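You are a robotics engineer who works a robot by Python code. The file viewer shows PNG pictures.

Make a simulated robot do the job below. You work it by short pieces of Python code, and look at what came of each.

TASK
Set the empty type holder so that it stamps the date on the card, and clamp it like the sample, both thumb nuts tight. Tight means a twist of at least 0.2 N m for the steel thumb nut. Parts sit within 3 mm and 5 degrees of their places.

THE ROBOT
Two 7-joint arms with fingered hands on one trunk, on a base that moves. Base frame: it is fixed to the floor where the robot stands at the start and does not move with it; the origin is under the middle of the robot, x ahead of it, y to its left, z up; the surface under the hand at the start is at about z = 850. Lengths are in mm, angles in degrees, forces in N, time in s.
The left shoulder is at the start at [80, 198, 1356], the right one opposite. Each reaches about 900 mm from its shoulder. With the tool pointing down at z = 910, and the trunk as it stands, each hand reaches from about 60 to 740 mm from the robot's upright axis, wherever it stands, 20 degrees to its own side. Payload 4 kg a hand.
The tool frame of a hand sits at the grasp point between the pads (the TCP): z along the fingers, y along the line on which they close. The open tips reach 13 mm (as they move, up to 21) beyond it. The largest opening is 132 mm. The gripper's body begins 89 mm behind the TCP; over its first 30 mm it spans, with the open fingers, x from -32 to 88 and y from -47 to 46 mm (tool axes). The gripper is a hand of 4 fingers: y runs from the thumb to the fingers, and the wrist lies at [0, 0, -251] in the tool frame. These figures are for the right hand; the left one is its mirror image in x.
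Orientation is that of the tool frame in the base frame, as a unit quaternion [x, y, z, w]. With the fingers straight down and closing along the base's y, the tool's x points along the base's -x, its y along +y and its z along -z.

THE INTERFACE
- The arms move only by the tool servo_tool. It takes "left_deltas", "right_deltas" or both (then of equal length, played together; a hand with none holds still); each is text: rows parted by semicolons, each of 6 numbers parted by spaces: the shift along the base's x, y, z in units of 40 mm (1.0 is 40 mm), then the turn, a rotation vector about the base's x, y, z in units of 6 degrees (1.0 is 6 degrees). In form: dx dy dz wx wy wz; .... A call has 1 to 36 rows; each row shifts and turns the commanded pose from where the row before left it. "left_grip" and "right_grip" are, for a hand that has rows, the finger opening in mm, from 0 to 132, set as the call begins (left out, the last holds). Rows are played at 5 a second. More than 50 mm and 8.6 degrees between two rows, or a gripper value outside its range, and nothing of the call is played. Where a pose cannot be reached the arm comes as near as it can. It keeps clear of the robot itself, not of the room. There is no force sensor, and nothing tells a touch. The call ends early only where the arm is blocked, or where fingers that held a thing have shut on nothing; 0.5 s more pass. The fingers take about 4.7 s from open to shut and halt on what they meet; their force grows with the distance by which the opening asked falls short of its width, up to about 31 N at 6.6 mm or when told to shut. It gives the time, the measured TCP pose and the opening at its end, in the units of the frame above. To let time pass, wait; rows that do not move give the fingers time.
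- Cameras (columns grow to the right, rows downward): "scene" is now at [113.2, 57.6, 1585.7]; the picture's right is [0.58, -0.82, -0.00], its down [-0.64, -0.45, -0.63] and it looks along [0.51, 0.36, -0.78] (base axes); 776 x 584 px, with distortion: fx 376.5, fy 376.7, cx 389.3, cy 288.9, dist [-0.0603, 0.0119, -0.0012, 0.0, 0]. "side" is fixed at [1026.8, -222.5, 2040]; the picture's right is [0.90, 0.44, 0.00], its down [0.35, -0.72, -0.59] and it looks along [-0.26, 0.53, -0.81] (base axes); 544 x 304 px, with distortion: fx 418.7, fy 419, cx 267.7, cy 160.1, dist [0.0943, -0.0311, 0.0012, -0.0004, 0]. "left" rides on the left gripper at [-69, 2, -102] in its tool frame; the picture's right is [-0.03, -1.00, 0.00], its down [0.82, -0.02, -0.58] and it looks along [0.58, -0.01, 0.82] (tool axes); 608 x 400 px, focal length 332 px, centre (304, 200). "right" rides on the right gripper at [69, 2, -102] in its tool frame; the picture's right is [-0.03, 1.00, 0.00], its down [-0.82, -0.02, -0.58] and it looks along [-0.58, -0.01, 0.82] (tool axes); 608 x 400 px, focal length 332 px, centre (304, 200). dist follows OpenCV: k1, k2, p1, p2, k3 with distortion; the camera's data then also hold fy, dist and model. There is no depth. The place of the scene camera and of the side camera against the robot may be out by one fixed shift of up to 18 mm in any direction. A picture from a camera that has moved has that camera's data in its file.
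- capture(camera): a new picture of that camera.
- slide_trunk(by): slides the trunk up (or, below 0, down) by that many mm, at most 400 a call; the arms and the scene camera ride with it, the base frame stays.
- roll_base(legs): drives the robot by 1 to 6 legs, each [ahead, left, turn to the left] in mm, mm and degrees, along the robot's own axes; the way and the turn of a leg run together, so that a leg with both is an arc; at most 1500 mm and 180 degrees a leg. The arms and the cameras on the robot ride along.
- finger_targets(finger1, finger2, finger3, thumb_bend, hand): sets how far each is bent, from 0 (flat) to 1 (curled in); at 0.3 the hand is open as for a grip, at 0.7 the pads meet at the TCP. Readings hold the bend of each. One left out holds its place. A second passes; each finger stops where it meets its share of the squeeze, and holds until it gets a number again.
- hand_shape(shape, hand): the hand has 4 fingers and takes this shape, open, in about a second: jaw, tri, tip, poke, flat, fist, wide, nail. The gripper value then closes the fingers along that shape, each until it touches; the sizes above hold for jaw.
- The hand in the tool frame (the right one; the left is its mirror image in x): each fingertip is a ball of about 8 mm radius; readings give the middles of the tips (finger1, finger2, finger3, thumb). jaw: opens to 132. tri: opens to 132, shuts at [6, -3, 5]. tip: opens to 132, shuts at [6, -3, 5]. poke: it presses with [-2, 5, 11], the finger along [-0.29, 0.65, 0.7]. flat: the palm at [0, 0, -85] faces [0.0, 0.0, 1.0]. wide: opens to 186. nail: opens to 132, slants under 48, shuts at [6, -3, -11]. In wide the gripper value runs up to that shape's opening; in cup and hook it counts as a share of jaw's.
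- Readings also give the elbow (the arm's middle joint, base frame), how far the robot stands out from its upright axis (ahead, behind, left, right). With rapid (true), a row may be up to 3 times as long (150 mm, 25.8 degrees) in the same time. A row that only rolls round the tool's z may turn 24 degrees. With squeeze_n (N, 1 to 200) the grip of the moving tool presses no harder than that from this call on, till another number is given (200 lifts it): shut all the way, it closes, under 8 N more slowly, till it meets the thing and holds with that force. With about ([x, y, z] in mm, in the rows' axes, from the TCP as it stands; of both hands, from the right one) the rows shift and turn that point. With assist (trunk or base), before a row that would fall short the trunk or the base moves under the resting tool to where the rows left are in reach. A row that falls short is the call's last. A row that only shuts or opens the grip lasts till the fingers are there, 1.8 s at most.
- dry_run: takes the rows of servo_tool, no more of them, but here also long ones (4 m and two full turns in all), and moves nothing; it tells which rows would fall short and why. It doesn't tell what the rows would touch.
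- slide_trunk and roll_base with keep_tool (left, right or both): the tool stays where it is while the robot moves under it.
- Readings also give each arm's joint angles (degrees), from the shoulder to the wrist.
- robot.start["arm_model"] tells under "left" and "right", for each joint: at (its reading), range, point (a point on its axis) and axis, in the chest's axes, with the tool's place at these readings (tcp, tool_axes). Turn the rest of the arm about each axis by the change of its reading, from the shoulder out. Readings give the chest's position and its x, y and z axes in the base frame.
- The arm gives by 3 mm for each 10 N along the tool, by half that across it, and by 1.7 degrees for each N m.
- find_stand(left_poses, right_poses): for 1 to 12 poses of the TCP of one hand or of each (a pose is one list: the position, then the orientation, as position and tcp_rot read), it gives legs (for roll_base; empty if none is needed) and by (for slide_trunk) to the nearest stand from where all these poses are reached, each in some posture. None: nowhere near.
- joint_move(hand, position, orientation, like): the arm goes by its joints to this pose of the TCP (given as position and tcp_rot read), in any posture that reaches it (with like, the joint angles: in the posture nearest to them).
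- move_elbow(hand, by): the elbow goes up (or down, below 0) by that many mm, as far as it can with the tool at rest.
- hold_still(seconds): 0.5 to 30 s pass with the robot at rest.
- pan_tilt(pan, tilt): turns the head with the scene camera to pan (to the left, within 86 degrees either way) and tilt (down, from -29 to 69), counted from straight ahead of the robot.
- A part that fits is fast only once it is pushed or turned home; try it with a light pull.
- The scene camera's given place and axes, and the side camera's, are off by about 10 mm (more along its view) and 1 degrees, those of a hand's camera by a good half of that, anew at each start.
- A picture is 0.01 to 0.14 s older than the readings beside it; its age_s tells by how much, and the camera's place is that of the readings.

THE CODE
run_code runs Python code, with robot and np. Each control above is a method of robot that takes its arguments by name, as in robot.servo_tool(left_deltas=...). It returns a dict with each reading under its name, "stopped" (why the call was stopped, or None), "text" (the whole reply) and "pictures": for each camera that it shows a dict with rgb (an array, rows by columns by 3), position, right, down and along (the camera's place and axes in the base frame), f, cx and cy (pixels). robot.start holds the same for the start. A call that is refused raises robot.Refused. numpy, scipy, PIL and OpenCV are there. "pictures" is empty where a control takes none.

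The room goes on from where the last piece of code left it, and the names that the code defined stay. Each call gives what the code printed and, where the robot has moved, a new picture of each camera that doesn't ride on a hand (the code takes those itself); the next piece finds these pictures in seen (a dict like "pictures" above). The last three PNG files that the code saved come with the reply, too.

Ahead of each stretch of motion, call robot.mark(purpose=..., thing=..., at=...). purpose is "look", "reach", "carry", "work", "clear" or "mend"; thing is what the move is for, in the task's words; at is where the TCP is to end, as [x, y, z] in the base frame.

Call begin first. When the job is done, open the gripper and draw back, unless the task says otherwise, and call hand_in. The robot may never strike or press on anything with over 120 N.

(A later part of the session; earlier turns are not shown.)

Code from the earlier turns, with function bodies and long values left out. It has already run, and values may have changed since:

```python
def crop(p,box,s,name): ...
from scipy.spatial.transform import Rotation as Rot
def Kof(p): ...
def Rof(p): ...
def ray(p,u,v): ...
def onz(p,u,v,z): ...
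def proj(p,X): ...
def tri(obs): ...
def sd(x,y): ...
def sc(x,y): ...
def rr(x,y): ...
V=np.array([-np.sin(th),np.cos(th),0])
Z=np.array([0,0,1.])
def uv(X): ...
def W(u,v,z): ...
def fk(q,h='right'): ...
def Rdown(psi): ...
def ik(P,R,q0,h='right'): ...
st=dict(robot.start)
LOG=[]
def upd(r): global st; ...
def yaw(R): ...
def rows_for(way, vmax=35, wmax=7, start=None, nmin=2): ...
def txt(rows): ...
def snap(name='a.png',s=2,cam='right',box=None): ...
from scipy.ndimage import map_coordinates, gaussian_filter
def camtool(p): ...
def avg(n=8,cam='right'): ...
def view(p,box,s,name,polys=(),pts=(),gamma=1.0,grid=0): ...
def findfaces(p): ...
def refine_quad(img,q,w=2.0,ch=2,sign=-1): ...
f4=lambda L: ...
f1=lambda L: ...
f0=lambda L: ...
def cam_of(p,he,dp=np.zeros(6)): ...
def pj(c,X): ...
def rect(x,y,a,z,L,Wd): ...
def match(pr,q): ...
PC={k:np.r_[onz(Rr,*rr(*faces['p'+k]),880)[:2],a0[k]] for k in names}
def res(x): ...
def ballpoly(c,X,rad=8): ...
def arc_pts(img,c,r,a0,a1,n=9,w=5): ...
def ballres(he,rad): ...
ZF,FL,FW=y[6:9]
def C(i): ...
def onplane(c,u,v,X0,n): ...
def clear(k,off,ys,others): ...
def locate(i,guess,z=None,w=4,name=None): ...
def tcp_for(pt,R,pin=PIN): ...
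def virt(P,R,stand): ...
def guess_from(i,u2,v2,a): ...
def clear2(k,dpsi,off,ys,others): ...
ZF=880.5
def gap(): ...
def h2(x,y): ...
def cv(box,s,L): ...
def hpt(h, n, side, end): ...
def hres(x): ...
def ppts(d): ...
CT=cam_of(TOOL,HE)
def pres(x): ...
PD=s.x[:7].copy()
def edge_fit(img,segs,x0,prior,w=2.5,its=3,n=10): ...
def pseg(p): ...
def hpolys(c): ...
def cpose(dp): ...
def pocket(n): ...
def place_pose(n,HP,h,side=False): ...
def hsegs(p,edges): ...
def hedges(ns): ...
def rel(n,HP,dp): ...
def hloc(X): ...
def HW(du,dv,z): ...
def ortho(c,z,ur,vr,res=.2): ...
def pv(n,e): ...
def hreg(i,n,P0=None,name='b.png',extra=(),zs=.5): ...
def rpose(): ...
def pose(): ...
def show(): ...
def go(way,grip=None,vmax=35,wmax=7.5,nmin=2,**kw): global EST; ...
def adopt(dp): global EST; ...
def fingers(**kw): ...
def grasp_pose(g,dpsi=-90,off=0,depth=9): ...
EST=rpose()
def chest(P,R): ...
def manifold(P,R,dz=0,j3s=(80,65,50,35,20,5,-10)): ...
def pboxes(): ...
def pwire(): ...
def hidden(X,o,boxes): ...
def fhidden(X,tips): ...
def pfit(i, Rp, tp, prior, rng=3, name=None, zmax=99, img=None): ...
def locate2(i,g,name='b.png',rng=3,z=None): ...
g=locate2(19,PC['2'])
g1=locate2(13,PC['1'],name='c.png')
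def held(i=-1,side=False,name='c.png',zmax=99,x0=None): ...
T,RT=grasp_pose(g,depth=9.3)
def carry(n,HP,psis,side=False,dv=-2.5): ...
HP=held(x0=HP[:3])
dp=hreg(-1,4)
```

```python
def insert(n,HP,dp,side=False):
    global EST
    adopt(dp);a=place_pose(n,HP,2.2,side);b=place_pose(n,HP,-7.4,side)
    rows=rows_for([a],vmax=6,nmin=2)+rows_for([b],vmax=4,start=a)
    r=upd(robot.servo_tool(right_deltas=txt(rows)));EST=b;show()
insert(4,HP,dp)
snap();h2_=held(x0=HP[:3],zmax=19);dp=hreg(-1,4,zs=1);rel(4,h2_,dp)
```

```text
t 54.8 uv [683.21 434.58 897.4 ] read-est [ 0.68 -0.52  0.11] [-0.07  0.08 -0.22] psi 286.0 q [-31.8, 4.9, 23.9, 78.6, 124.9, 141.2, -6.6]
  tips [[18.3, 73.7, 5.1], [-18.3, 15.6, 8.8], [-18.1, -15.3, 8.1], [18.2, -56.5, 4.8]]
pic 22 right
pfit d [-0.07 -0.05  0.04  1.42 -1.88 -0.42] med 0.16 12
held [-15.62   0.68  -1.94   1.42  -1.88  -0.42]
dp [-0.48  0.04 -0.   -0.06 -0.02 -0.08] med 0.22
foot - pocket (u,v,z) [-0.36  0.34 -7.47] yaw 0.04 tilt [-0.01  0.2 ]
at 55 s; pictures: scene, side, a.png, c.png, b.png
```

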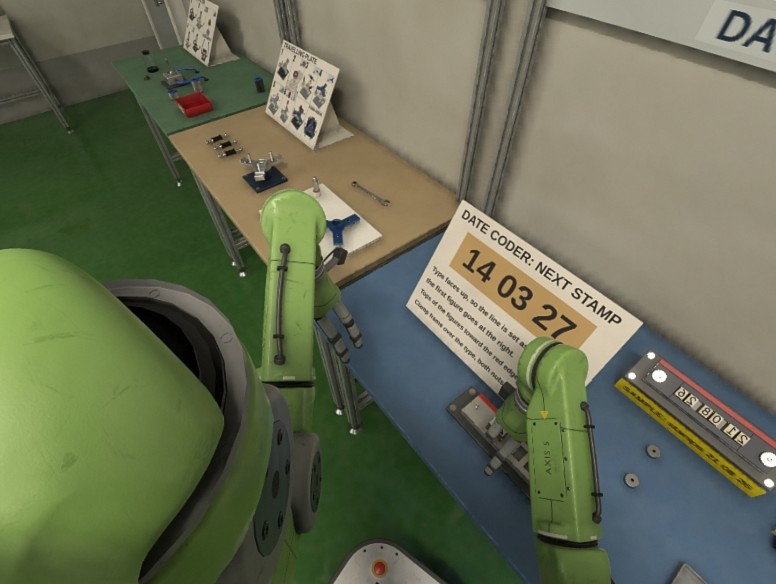

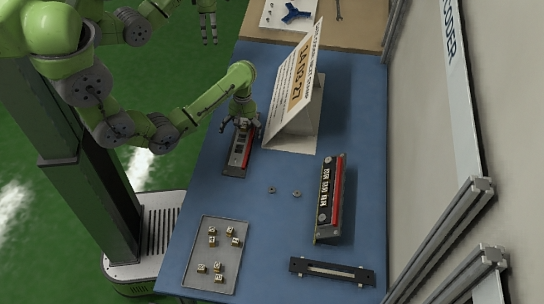

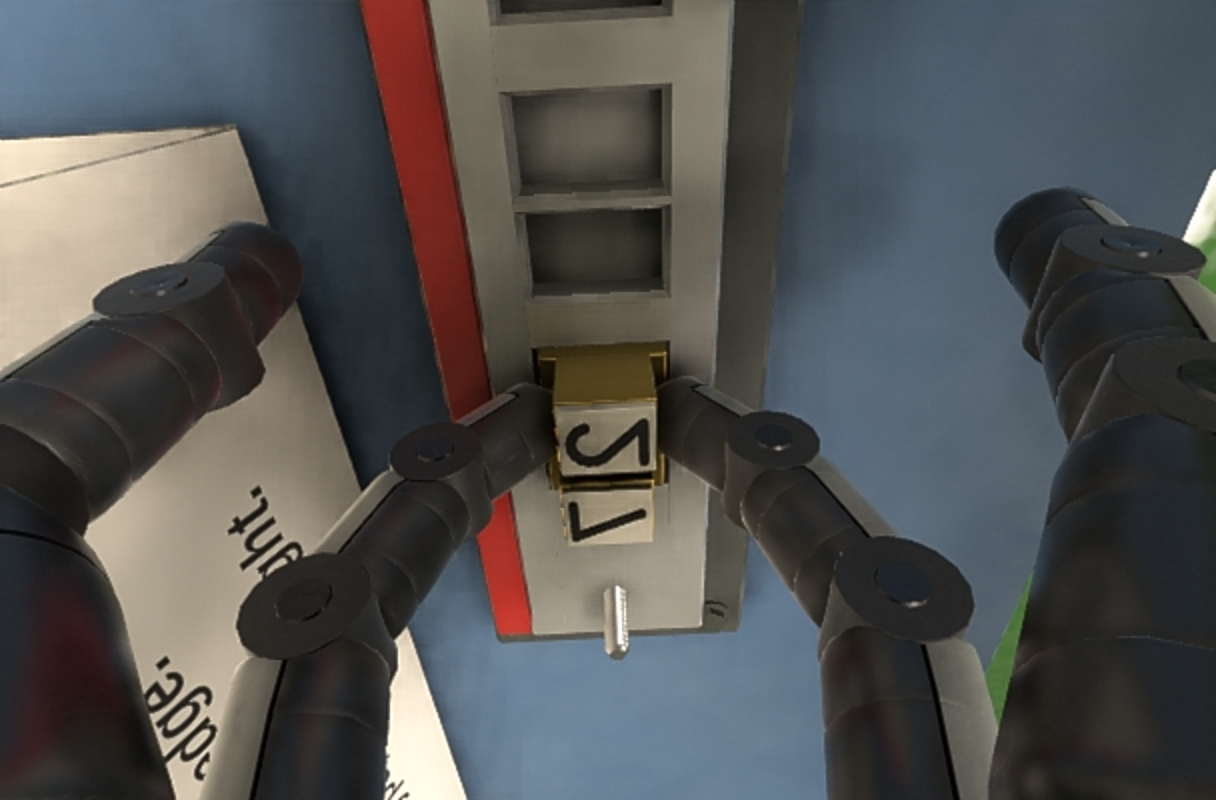

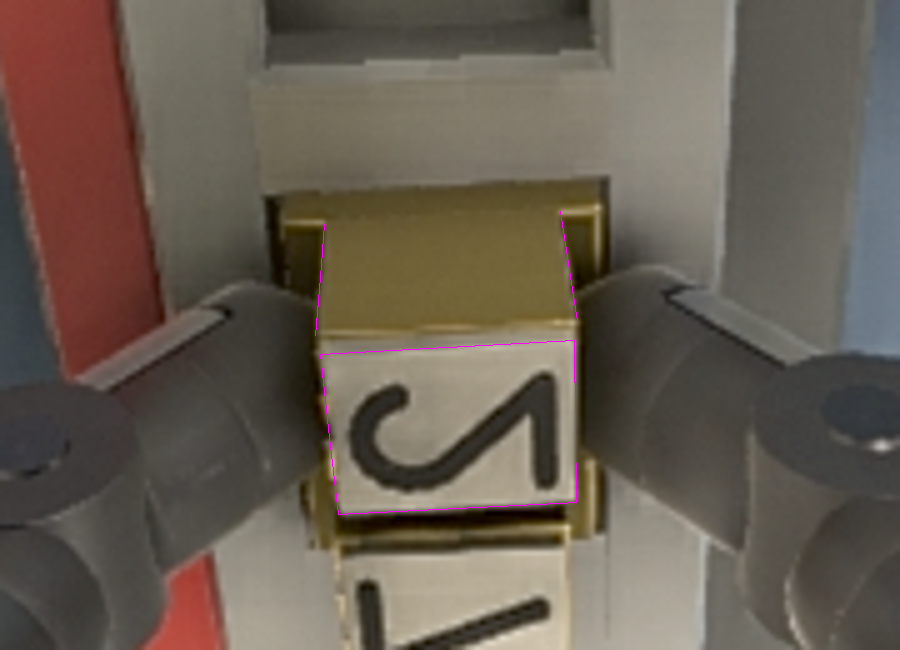

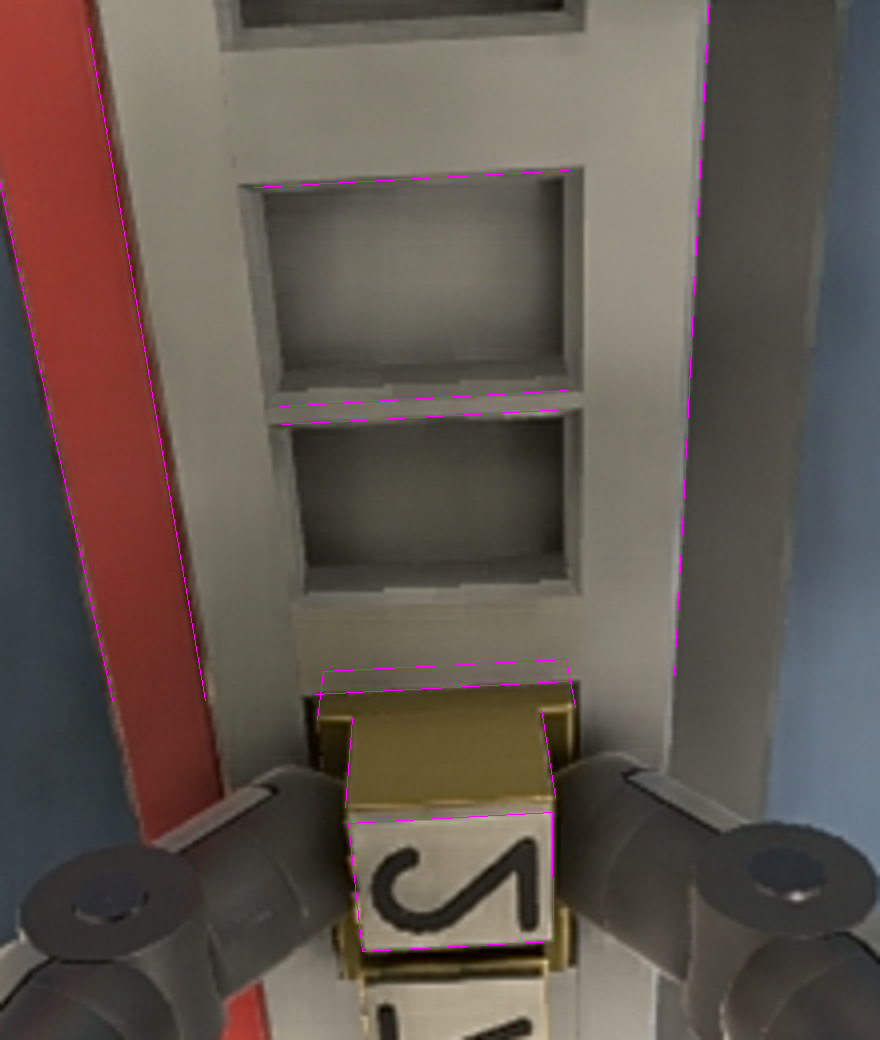

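```python
adopt(dp)
c=C(22);A=onz(c,*h2(234,126),850);B=onplane(c,*h2(0,186),A,V);print('card',uv(A),uv(B));slope=(uv(B)[0]-uv(A)[0])/(B[2]-A[2])
P,R=pose();tb=uv(P+R@np.array([18,-74.2,5]));cl=(uv(A)[0]+slope*(tb[2]-850)-tb[0])/np.hypot(1,slope)-8;print(slope,tb,cl);assert cl>5
def reach(k,dpsi=-90,off=0,psi_to=None):
    P,R=pose();T,RT=grasp_pose(PC[k],dpsi,off);p0=yaw(R);p1=yaw(RT) if psi_to is None else psi_to
    f=lambda s:Rdown(p0+s*(p1-p0));tu=uv(T)
    robot.mark(purpose='reach',thing='type '+k,at=T.tolist())
    go([(P+22*Z,R),(np.r_[P[:2],926]+W(4,-22,0),f(.02)),(W(735,270,926),f(.35)),(W(760,140,922),f(.7)),(W(tu[0]+6,tu[1]+10,914),RT),(T+26*Z,RT)],vmax=32)
robot.mark(purpose='clear',thing='type 2',at=(P+22*Z).tolist())
fingers(finger2=.615,finger3=.615,thumb_bend=.3)
snap('c.png')
reach('3')
snap();g=locate2(-1,PC['3'],rng=4)
```

```text
card [755.57 401.63 850.  ] [775.13 401.63 889.42]
0.4961608732786236 [756.14 417.07 891.05] 9.739736499806561
t 56.1 uv [683.25 435.09 897.7 ] read-est [ 1.17 -0.19  0.42] [-0.02  0.1  -0.14] psi 286.0 q [-31.8, 5.0, 23.9, 78.5, 124.9, 141.2, -6.6]
  tips [[18.3, 73.7, 5.1], [-17.9, 23.5, 6.1], [-17.9, -23.6, 5.6], [17.9, -76.2, 4.8]]
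pic 23 right
t 59.9 uv [701.3   63.09 903.8 ] read-est [0.25 0.57 1.3 ] [-0.01  0.11 -0.14] psi 185.3 q [27.7, -15.7, 22.8, 106.4, 118.0, 150.3, 27.4]
  tips [[18.3, 73.7, 5.1], [-17.9, 23.5, 6.1], [-17.9, -23.6, 5.6], [17.9, -76.2, 4.8]]
pic 24 right
pfit d [-2.33 -1.87  0.25 -0.19 -0.57 -1.13] med 0.26 22
piece [676.83 254.56 -83.46] z 880.2 d [ 2.5  -1.65  1.13]
at 60 s; pictures: scene, side, c.png, a.png, b.png
```

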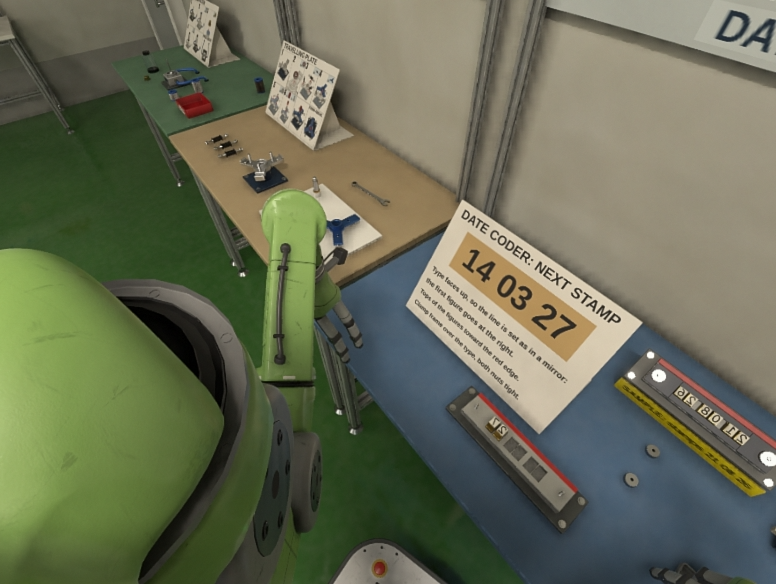

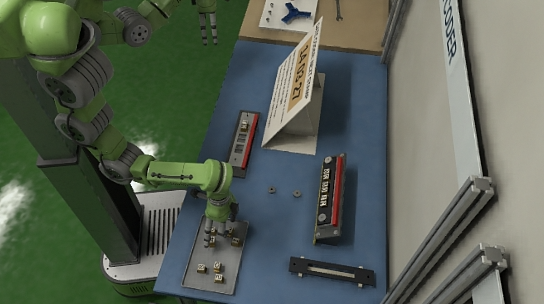

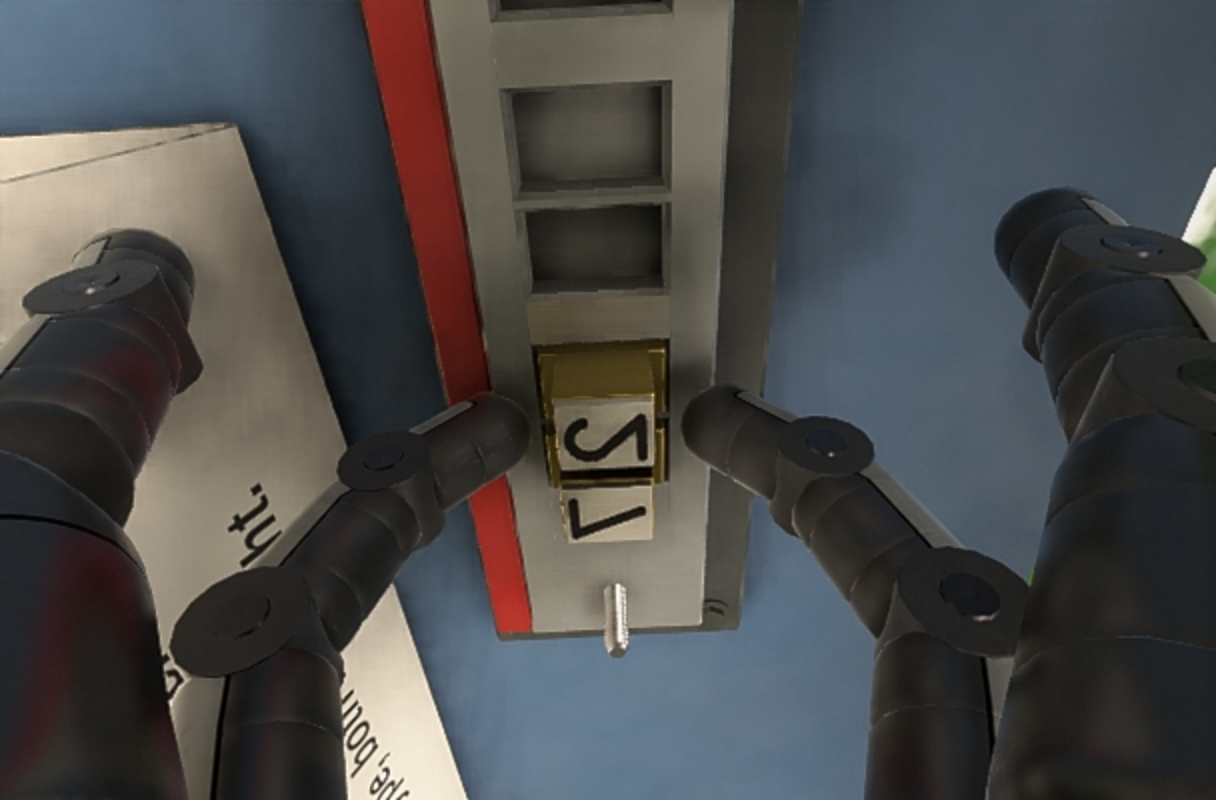

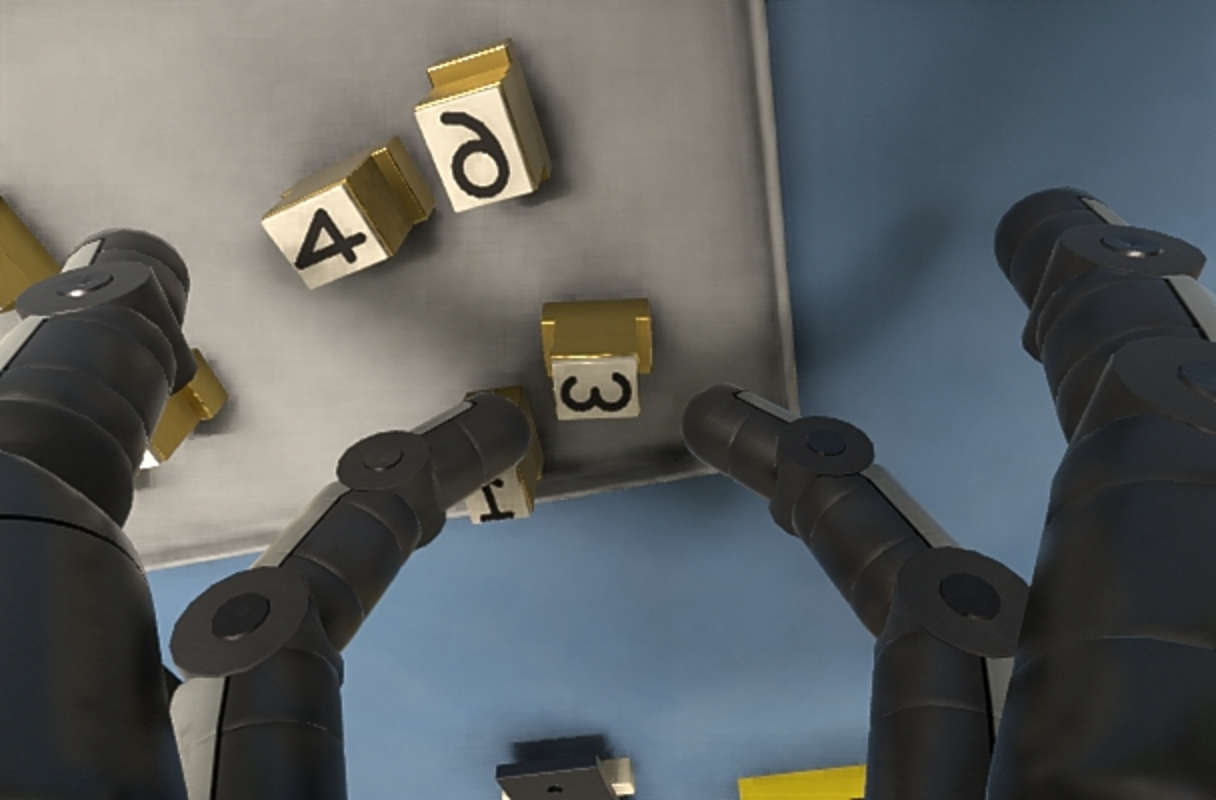

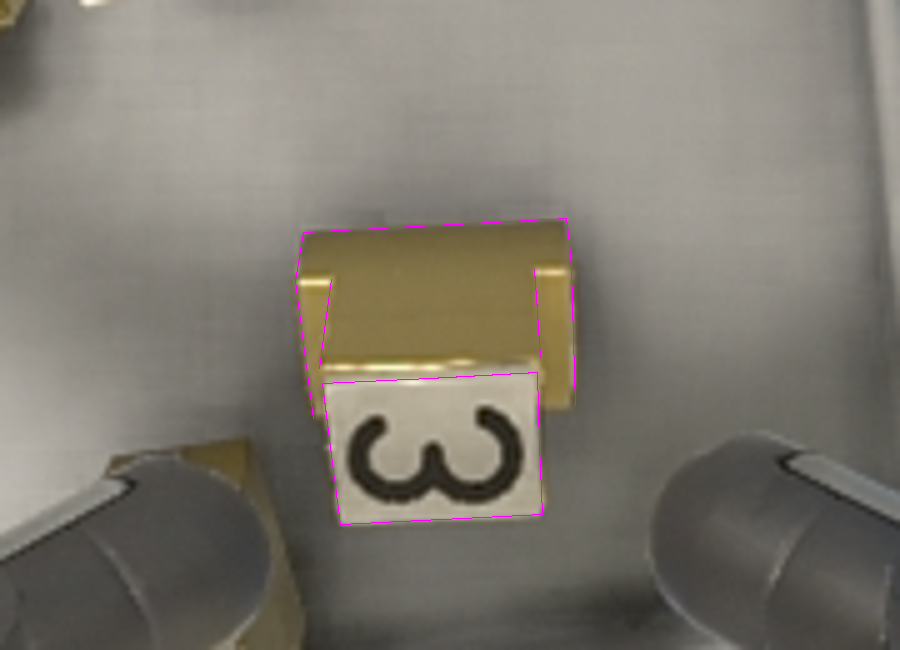

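```python
for k in '46': PC[k]=locate2(-1,PC[k]+[2.5,-1.6,.5],name=None)
PC['1']=PC['1']+[2.5,-1.6,.5];PC['3']=g
print(clear2('3',-90,36,[-76,74],set('46108')),clear2('3',-90,0,[-23.5,23.5],set('46108')))
T,RT=grasp_pose(g,depth=9.8)
go([(T+19*Z,RT),(T,RT)],vmax=10)
fingers(finger2=.7,finger3=.7)
snap();HP=held()
```

```text
pfit d [ 0.1  -1.05  0.22  0.09  0.07  0.35] med 0.37 26
piece [644.77 201.38 -64.75] z 880.3 d [ 0.   -1.06 -0.35]
pfit d [ 0.94 -0.54 -0.26 -0.49 -2.27 -0.65] med 0.38 26
piece [626.54 230.98 198.78] z 880.8 d [-0.89 -0.63  0.65]
[ 9. 74.] [14. 43.]
t 61.1 uv [703.75  59.68 877.2 ] read-est [ 0.82 -0.22  1.5 ] [-0.34 -0.02  0.11] psi 186.7 q [27.9, -13.3, 16.9, 105.9, 125.0, 141.0, 33.1]
  tips [[18.3, 73.7, 5.1], [-17.9, 23.5, 6.1], [-17.9, -23.6, 5.6], [17.9, -76.2, 4.8]]
t 62.0 uv [703.04  59.37 878.4 ] read-est [ 0.1  -0.54  2.7 ] [-0.34 -0.13  0.11] psi 186.7 q [27.9, -13.4, 17.1, 106.1, 124.9, 141.1, 33.0]
  tips [[18.3, 73.7, 5.1], [-18.1, 15.0, 8.3], [-18.0, -14.5, 8.4], [18.4, -76.5, 4.2]]
pic 25 right
pfit d [-0.37  0.12  0.07 -0.75  0.17  0.22] med 0.18 18
held [-18.67   0.12  -2.43  -0.75   0.17   0.22]
at 62 s; pictures: scene, side, a.png, c.png
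```

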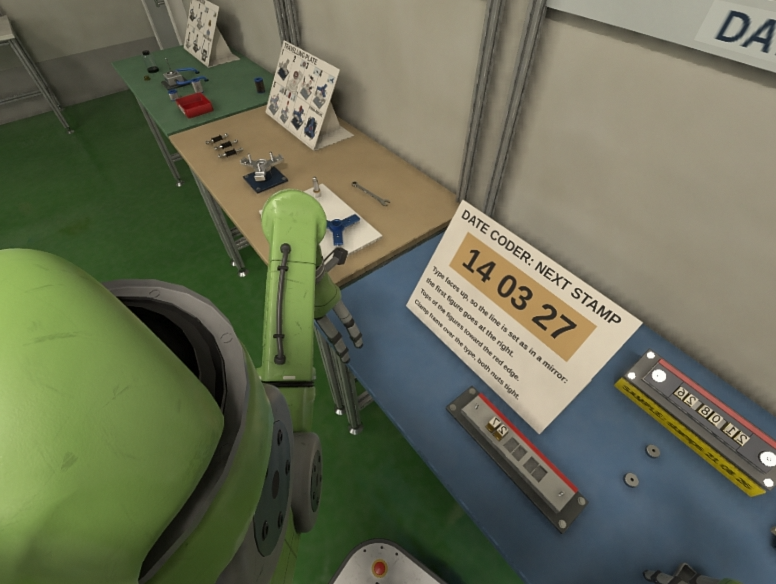

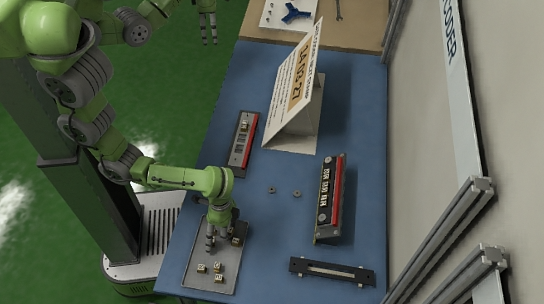

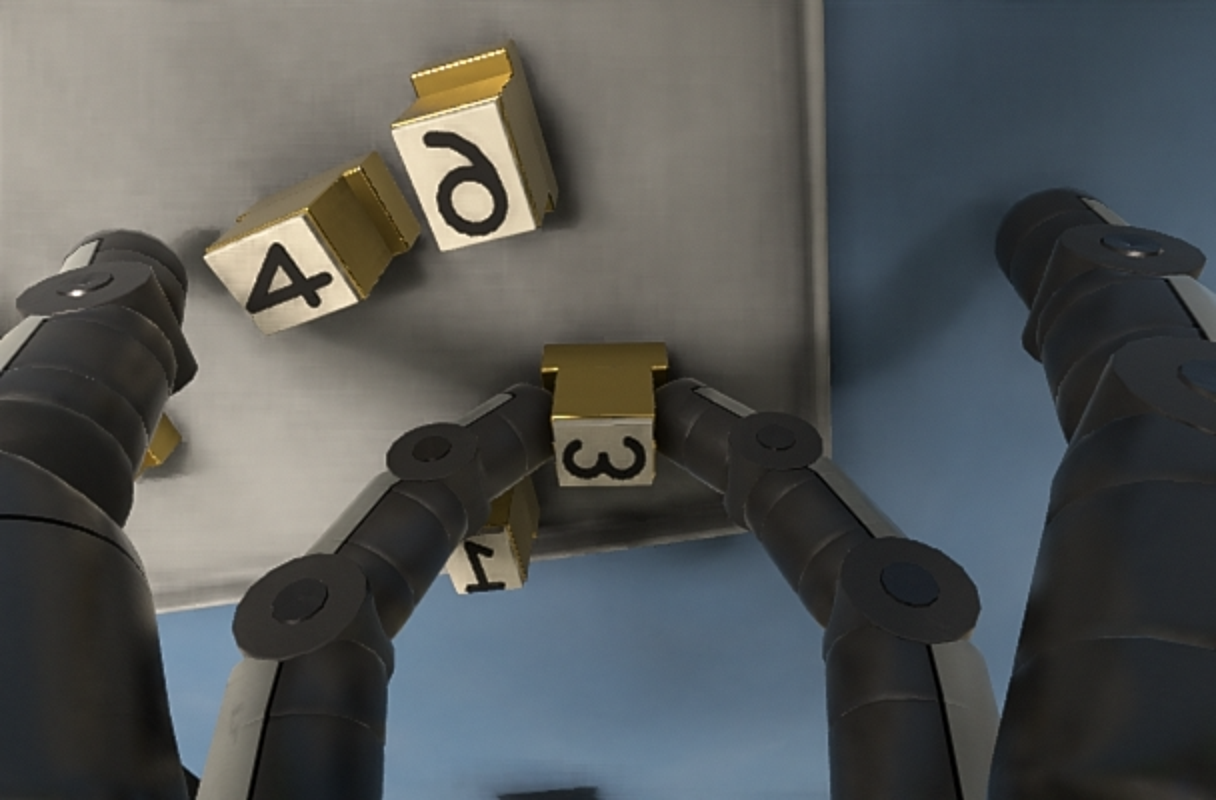

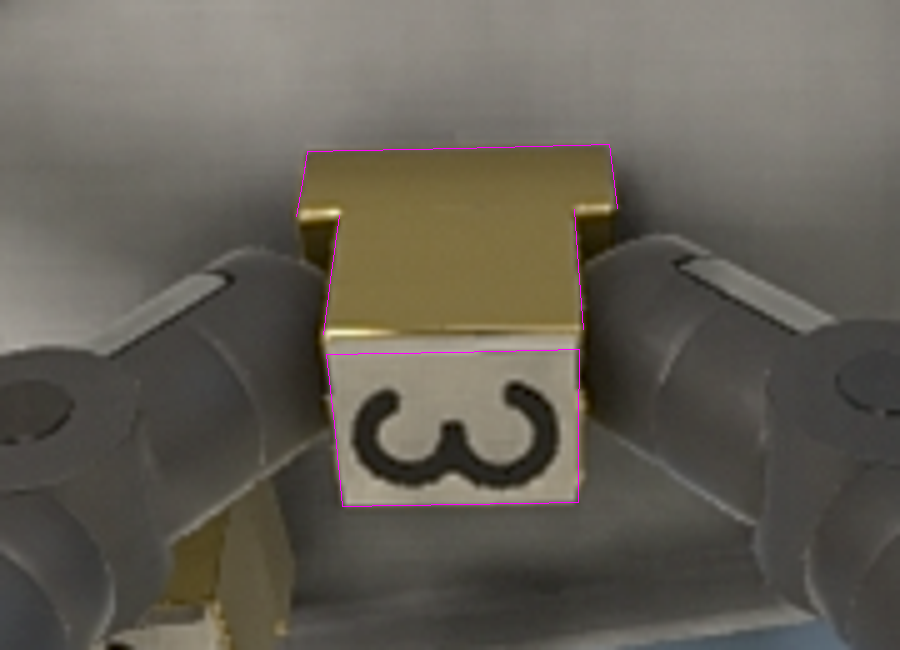

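```python
def carry(n,HP,psis,side=False,dv=0,h=4.5):
    P,R=pose();Tp,Rp=place_pose(n,HP,h,side);Tp=Tp+dv*V
    f=lambda s:Rdown(psis[0]+s*(psis[1]-psis[0]));pu=uv(P)
    way=[(np.r_[P[:2],912],R),(W(pu[0]+5,pu[1]+14,922),f(.04)),(W(735,150,925),f(.4)),(W(720,270,930),f(.78)),(np.r_[Tp[:2],930]+W(4,-8,0),Rp),(Tp+10*Z,Rp),(Tp,Rp)]
    go(way,vmax=28);print(st['chest position'],gap())
robot.mark(purpose='carry',thing='type 3',at=place_pose(3,HP,-7.5)[0].tolist())
carry(3,HP,(yaw(pose()[1]),286.4))
snap();HP=held(x0=HP[:3]);dp=hreg(-1,3);rel(3,HP,dp)
```

```text
t 66.3 uv [684.29 405.13 909.5 ] read-est [1.95 1.25 1.24] [0.04 0.07 0.01] psi 286.7 q [-29.0, -2.9, 28.6, 85.4, 123.5, 142.7, -11.3]
  tips [[18.3, 73.7, 5.1], [-18.1, 15.0, 8.3], [-18.7, -14.8, 9.8], [18.4, -76.5, 4.2]]
[180.4, 355.3, 1387.7] 29.843759816752314
pic 26 right
pfit d [ 0.38  0.16  0.22 -0.3   0.31  1.06] med 0.20 18
held [-18.28   0.28  -2.21  -0.3    0.31   1.06]
dp [ 0.27  0.93  1.25 -0.25 -0.05  0.09] med 0.20
foot - pocket (u,v,z) [0.55 0.25 5.44] yaw -0.75 tilt [ 0.52 -0.26]
at 66 s; pictures: scene, side, a.png, c.png, b.png
```

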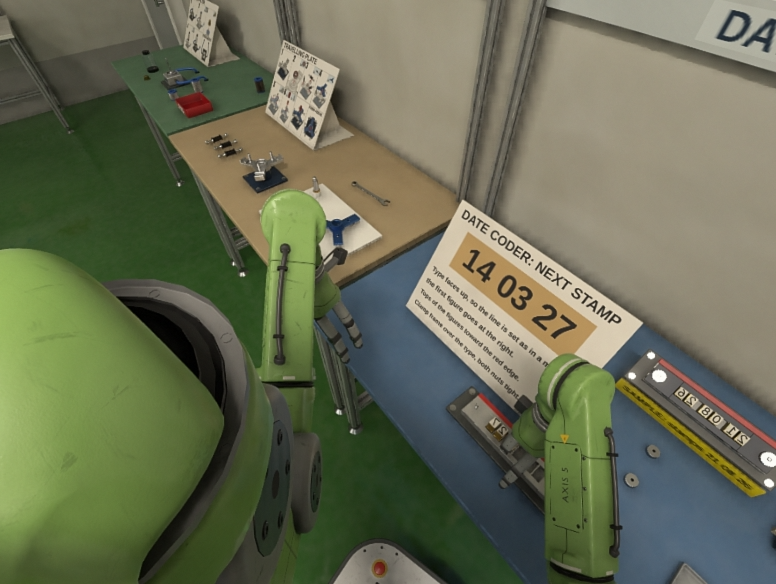

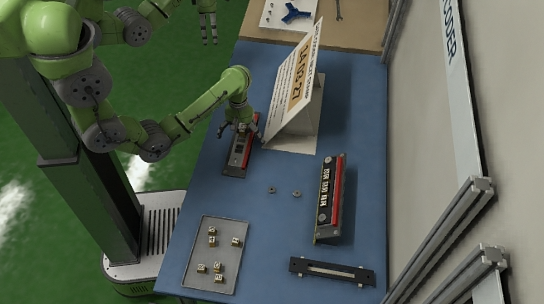

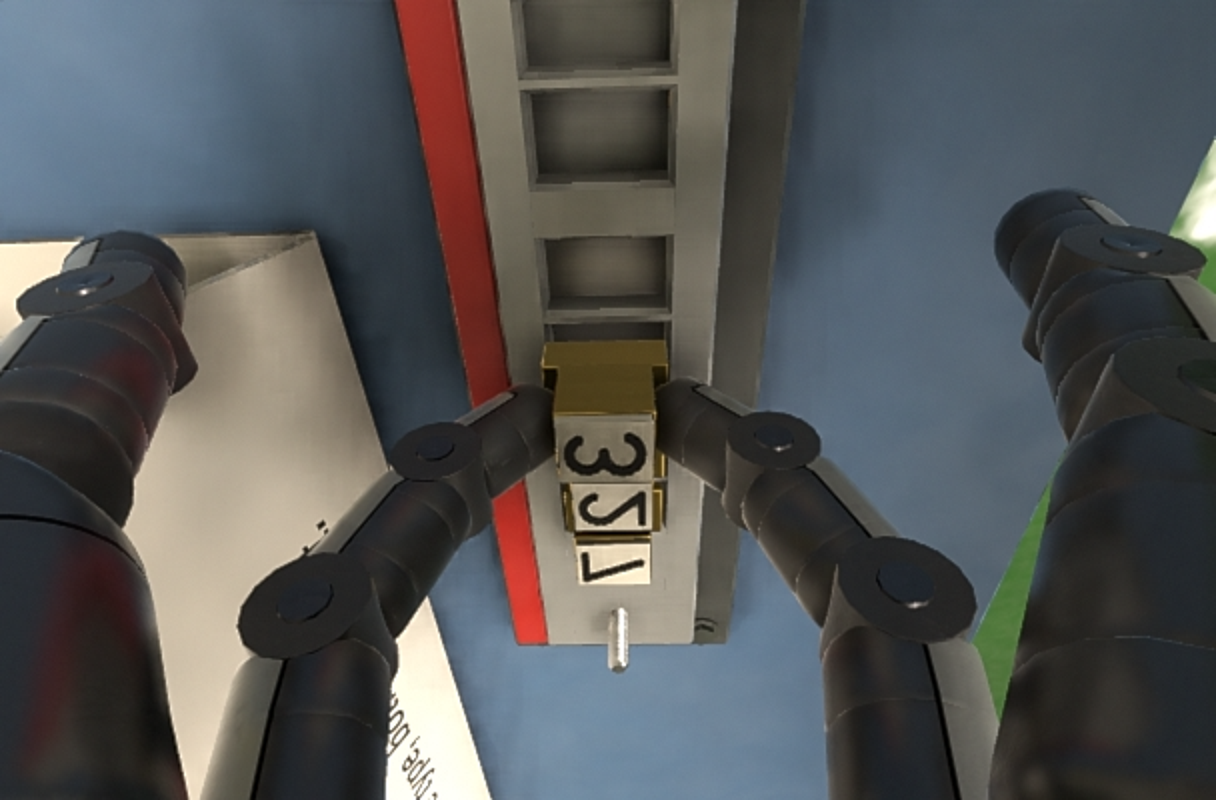

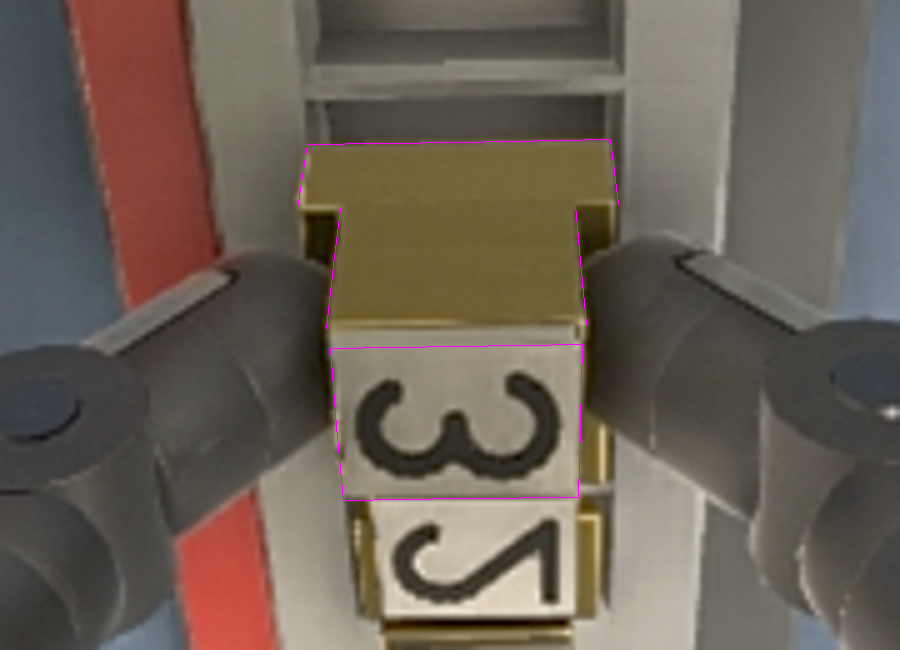

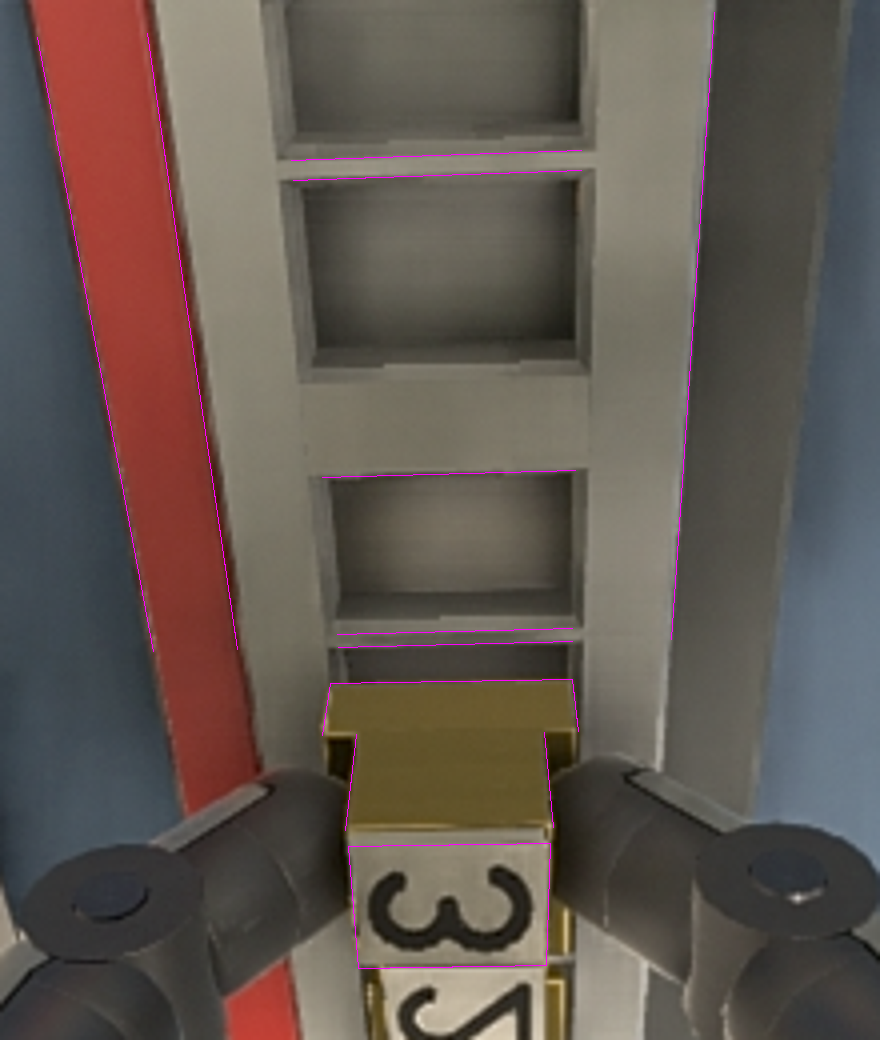

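```python
insert(3,HP,dp)
snap();h2_=held(x0=HP[:3],zmax=19,name=None);dp=hreg(-1,3,zs=1);rel(3,h2_,dp)
print(clear2('4',180,36,[-76,74],set('61085')),clear2('4',180,0,[-23.5,23.5],set('61085')))
```

```text
t 67.7 uv [685.04 403.77 896.2 ] read-est [ 2.29 -0.51 -0.34] [ 0.12  0.11 -0.1 ] psi 287.4 q [-28.5, -2.3, 26.0, 85.4, 126.9, 138.9, -9.6]
  tips [[18.3, 73.7, 5.1], [-18.1, 15.0, 8.3], [-18.7, -14.8, 9.8], [18.4, -76.5, 4.2]]
pic 27 right
pfit d [ 0.41 -0.09  0.09 -0.6  -0.97  0.86] med 0.14 12
held [-17.87   0.19  -2.13  -0.6   -0.97   0.86]
dp [-0.12 -0.55 -0.74 -0.07 -0.03  0.06] med 0.19
foot - pocket (u,v,z) [-0.34 -0.31 -8.25] yaw 0.26 tilt [-0.63  1.07]
[54. 23.] [21. 24.]
at 68 s; pictures: scene, side, a.png, b.png
```

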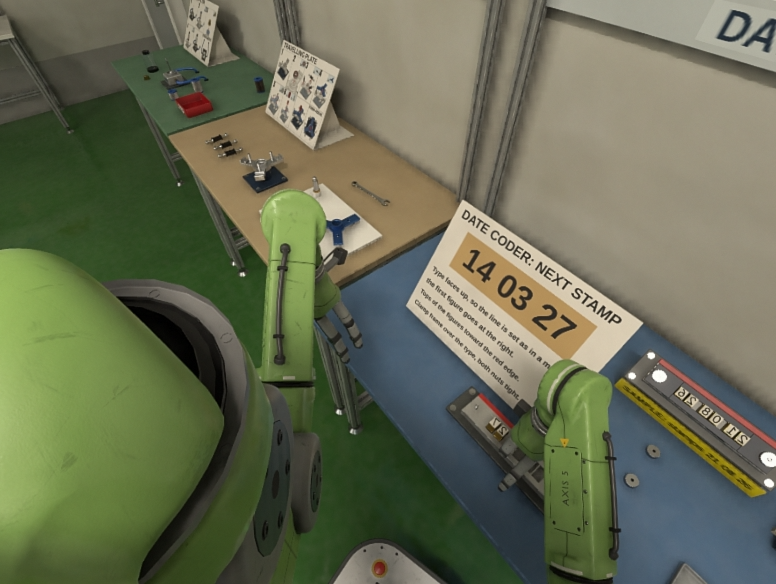

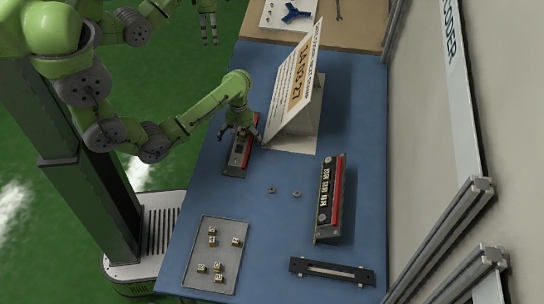

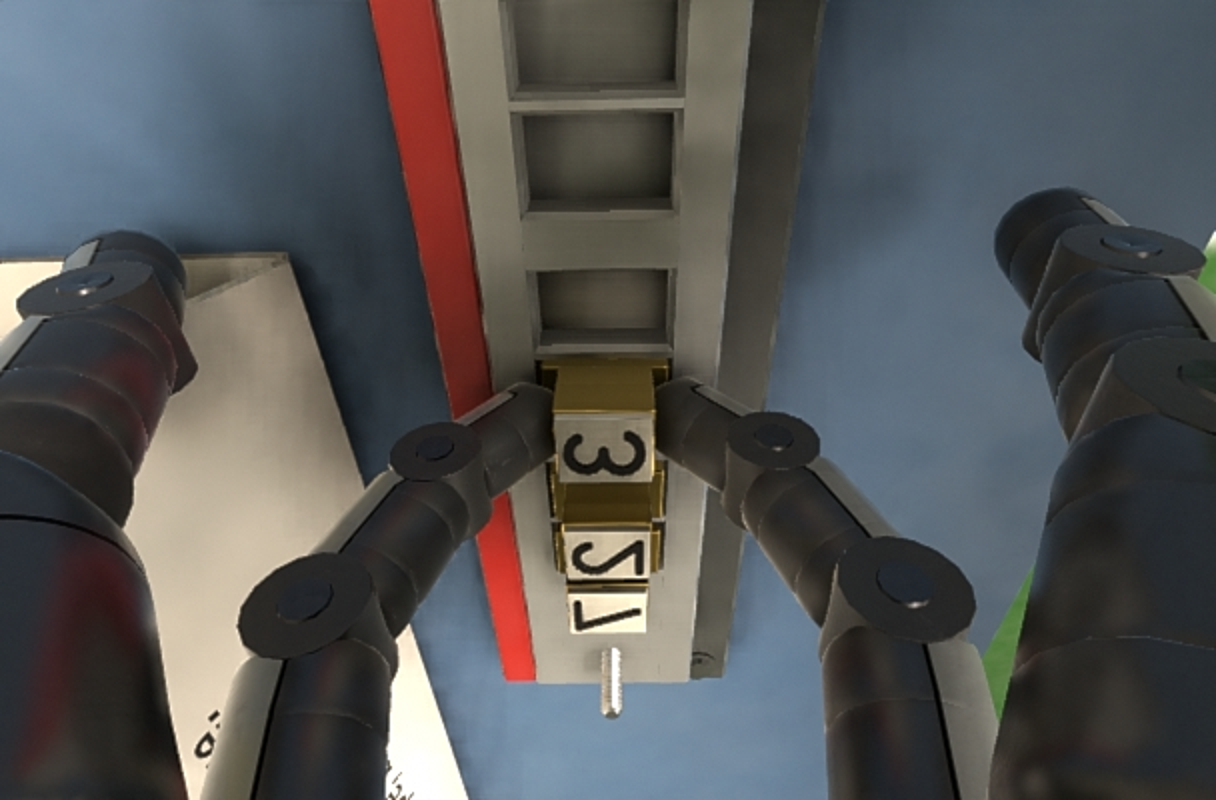

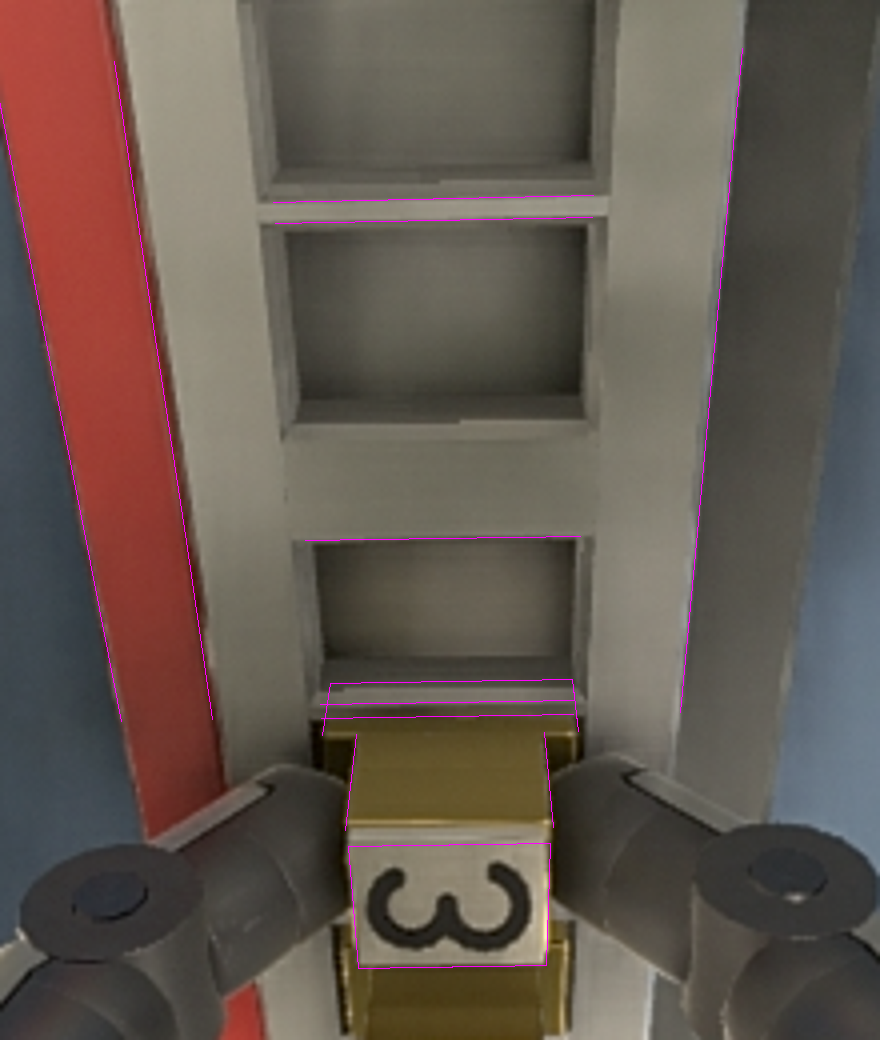

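```python
adopt(dp)
robot.mark(purpose='clear',thing='type 3',at=(pose()[0]+22*Z).tolist())
fingers(finger2=.615,finger3=.615)
snap(None)
reach('4',180)
snap();g=locate2(-1,PC['4'],rng=4)
```

```text
t 68.9 uv [683.81 403.49 894.5 ] read-est [ 1.34 -0.29 -1.3 ] [ 0.28  0.07 -0.16] psi 287.4 q [-28.5, -2.4, 26.1, 85.4, 126.9, 139.0, -9.6]
  tips [[18.3, 73.7, 5.1], [-17.7, 22.4, 5.5], [-17.9, -23.1, 4.8], [18.3, -76.2, 5.1]]
pic 28 right
t 74.6 uv [671.67  31.47 903.5 ] read-est [-0.76 -1.18  1.  ] [-0.55  0.21  0.07] psi 115.3 q [34.5, -14.1, 13.7, 114.9, 115.0, 153.1, 88.0]
  tips [[18.3, 73.7, 5.1], [-17.7, 22.4, 5.5], [-17.9, -23.1, 4.8], [17.6, -77.0, 5.3]]
pic 29 right
pfit d [ 1.57  0.29  0.39 -0.2   0.42  1.11] med 0.42 20
piece [644.36 202.92 -65.86] z 880.1 d [-0.41  1.54 -1.11]
at 75 s; pictures: scene, side, a.png, b.png
```

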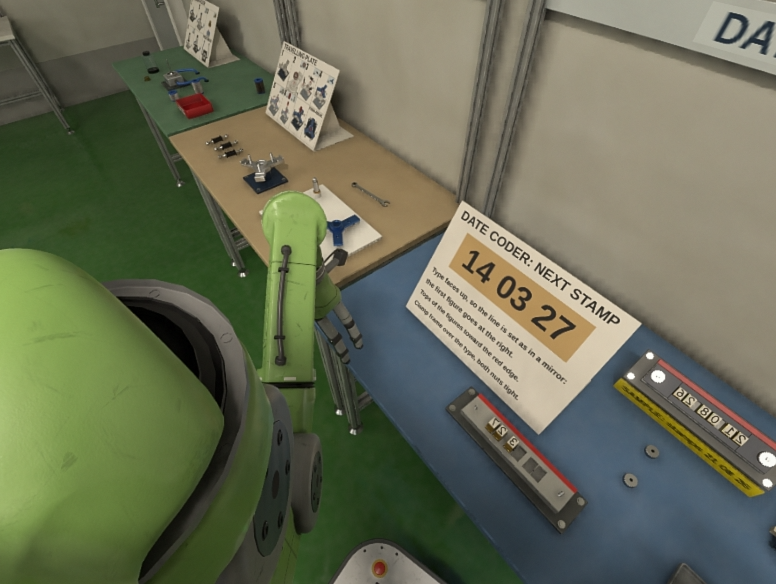

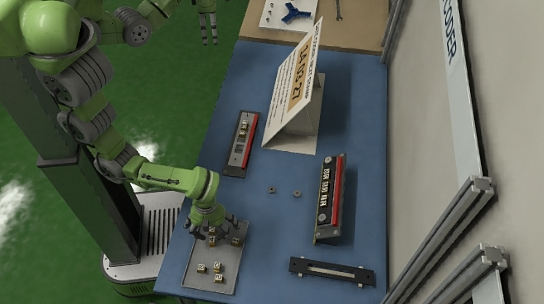

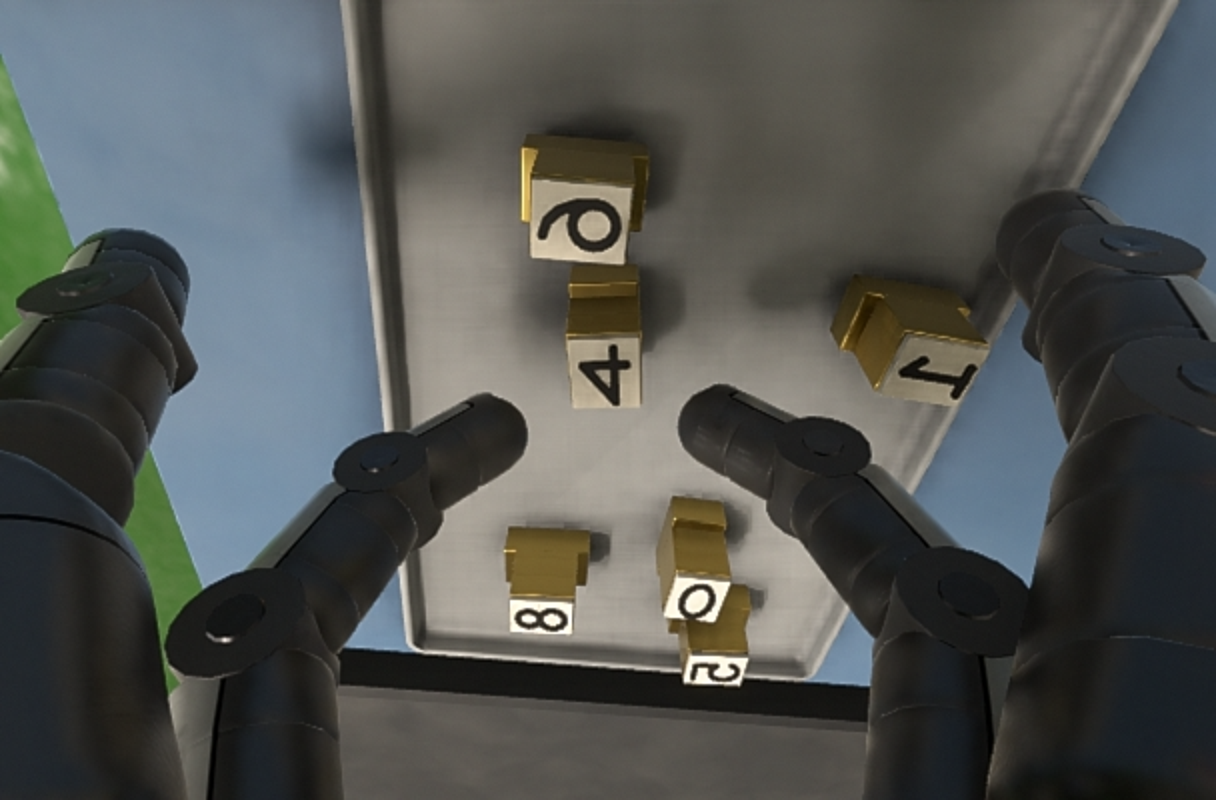

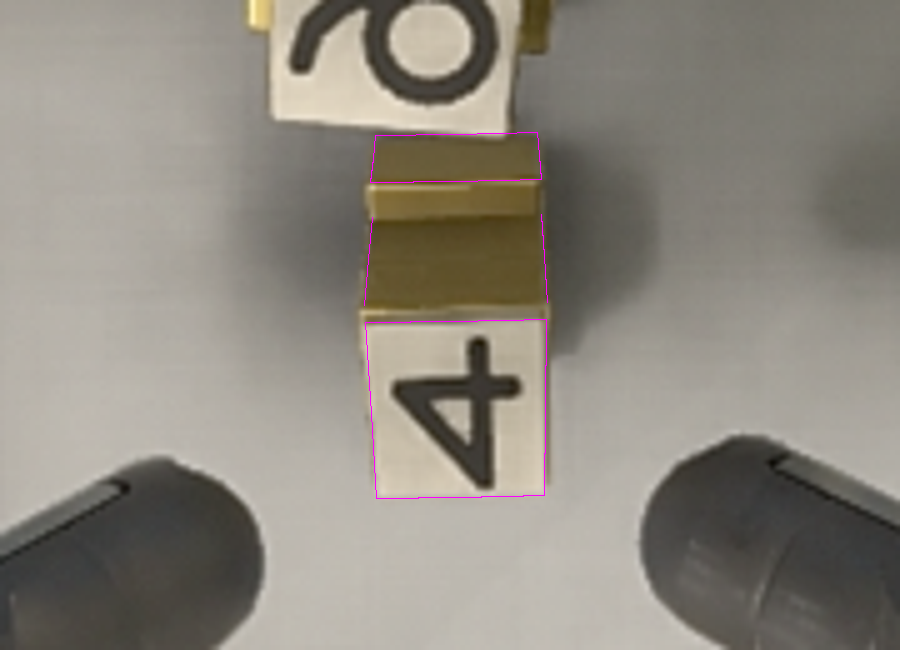

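```python
PC['4']=g
PC['1']=locate2(-1,PC['1']+[-.4,1.5,0],name='d.png')
T,RT=grasp_pose(g,180,depth=9.8)
go([(T+19*Z,RT),(T,RT)],vmax=10)
fingers(finger2=.71,finger3=.71)
snap();HP=held(side=True)
print(uv(place_pose(1,HP,4)[0]),yaw(place_pose(1,HP,4)[1]))
```

```text
pfit d [ 2.26 -0.52  0.38 -1.73 -0.   -5.78] med 0.35 26
piece [709.65 231.22 191.98] z 880.1 d [-1.44  1.83  5.79]
t 75.8 uv [673.35  32.96 877.2 ] read-est [ 0.53 -1.33  1.5 ] [-0.51  0.06 -0.06] psi 114.1 q [34.2, -12.2, 7.3, 114.9, 124.1, 141.9, 98.5]
  tips [[18.3, 73.7, 5.1], [-17.7, 22.4, 5.5], [-17.9, -23.1, 4.8], [17.6, -77.0, 5.3]]
t 76.6 uv [673.56  33.32 877.  ] read-est [ 0.74 -0.98  1.3 ] [-0.57 -0.04 -0.06] psi 114.1 q [34.2, -12.3, 7.3, 115.0, 124.1, 141.9, 98.6]
  tips [[18.3, 73.7, 5.1], [-17.3, 12.8, 7.6], [-18.2, -14.4, 6.1], [17.6, -77.0, 5.3]]
pic 30 right
pfit d [-0.61 -0.16 -1.06 -0.31  0.89 -1.38] med 0.59 20
held [-18.91  -0.16  -3.56  -0.94   0.45 -91.38]
[663.45 374.98 906.4 ] 195.06555997066835
at 77 s; pictures: scene, side, d.png, a.png, c.png
```

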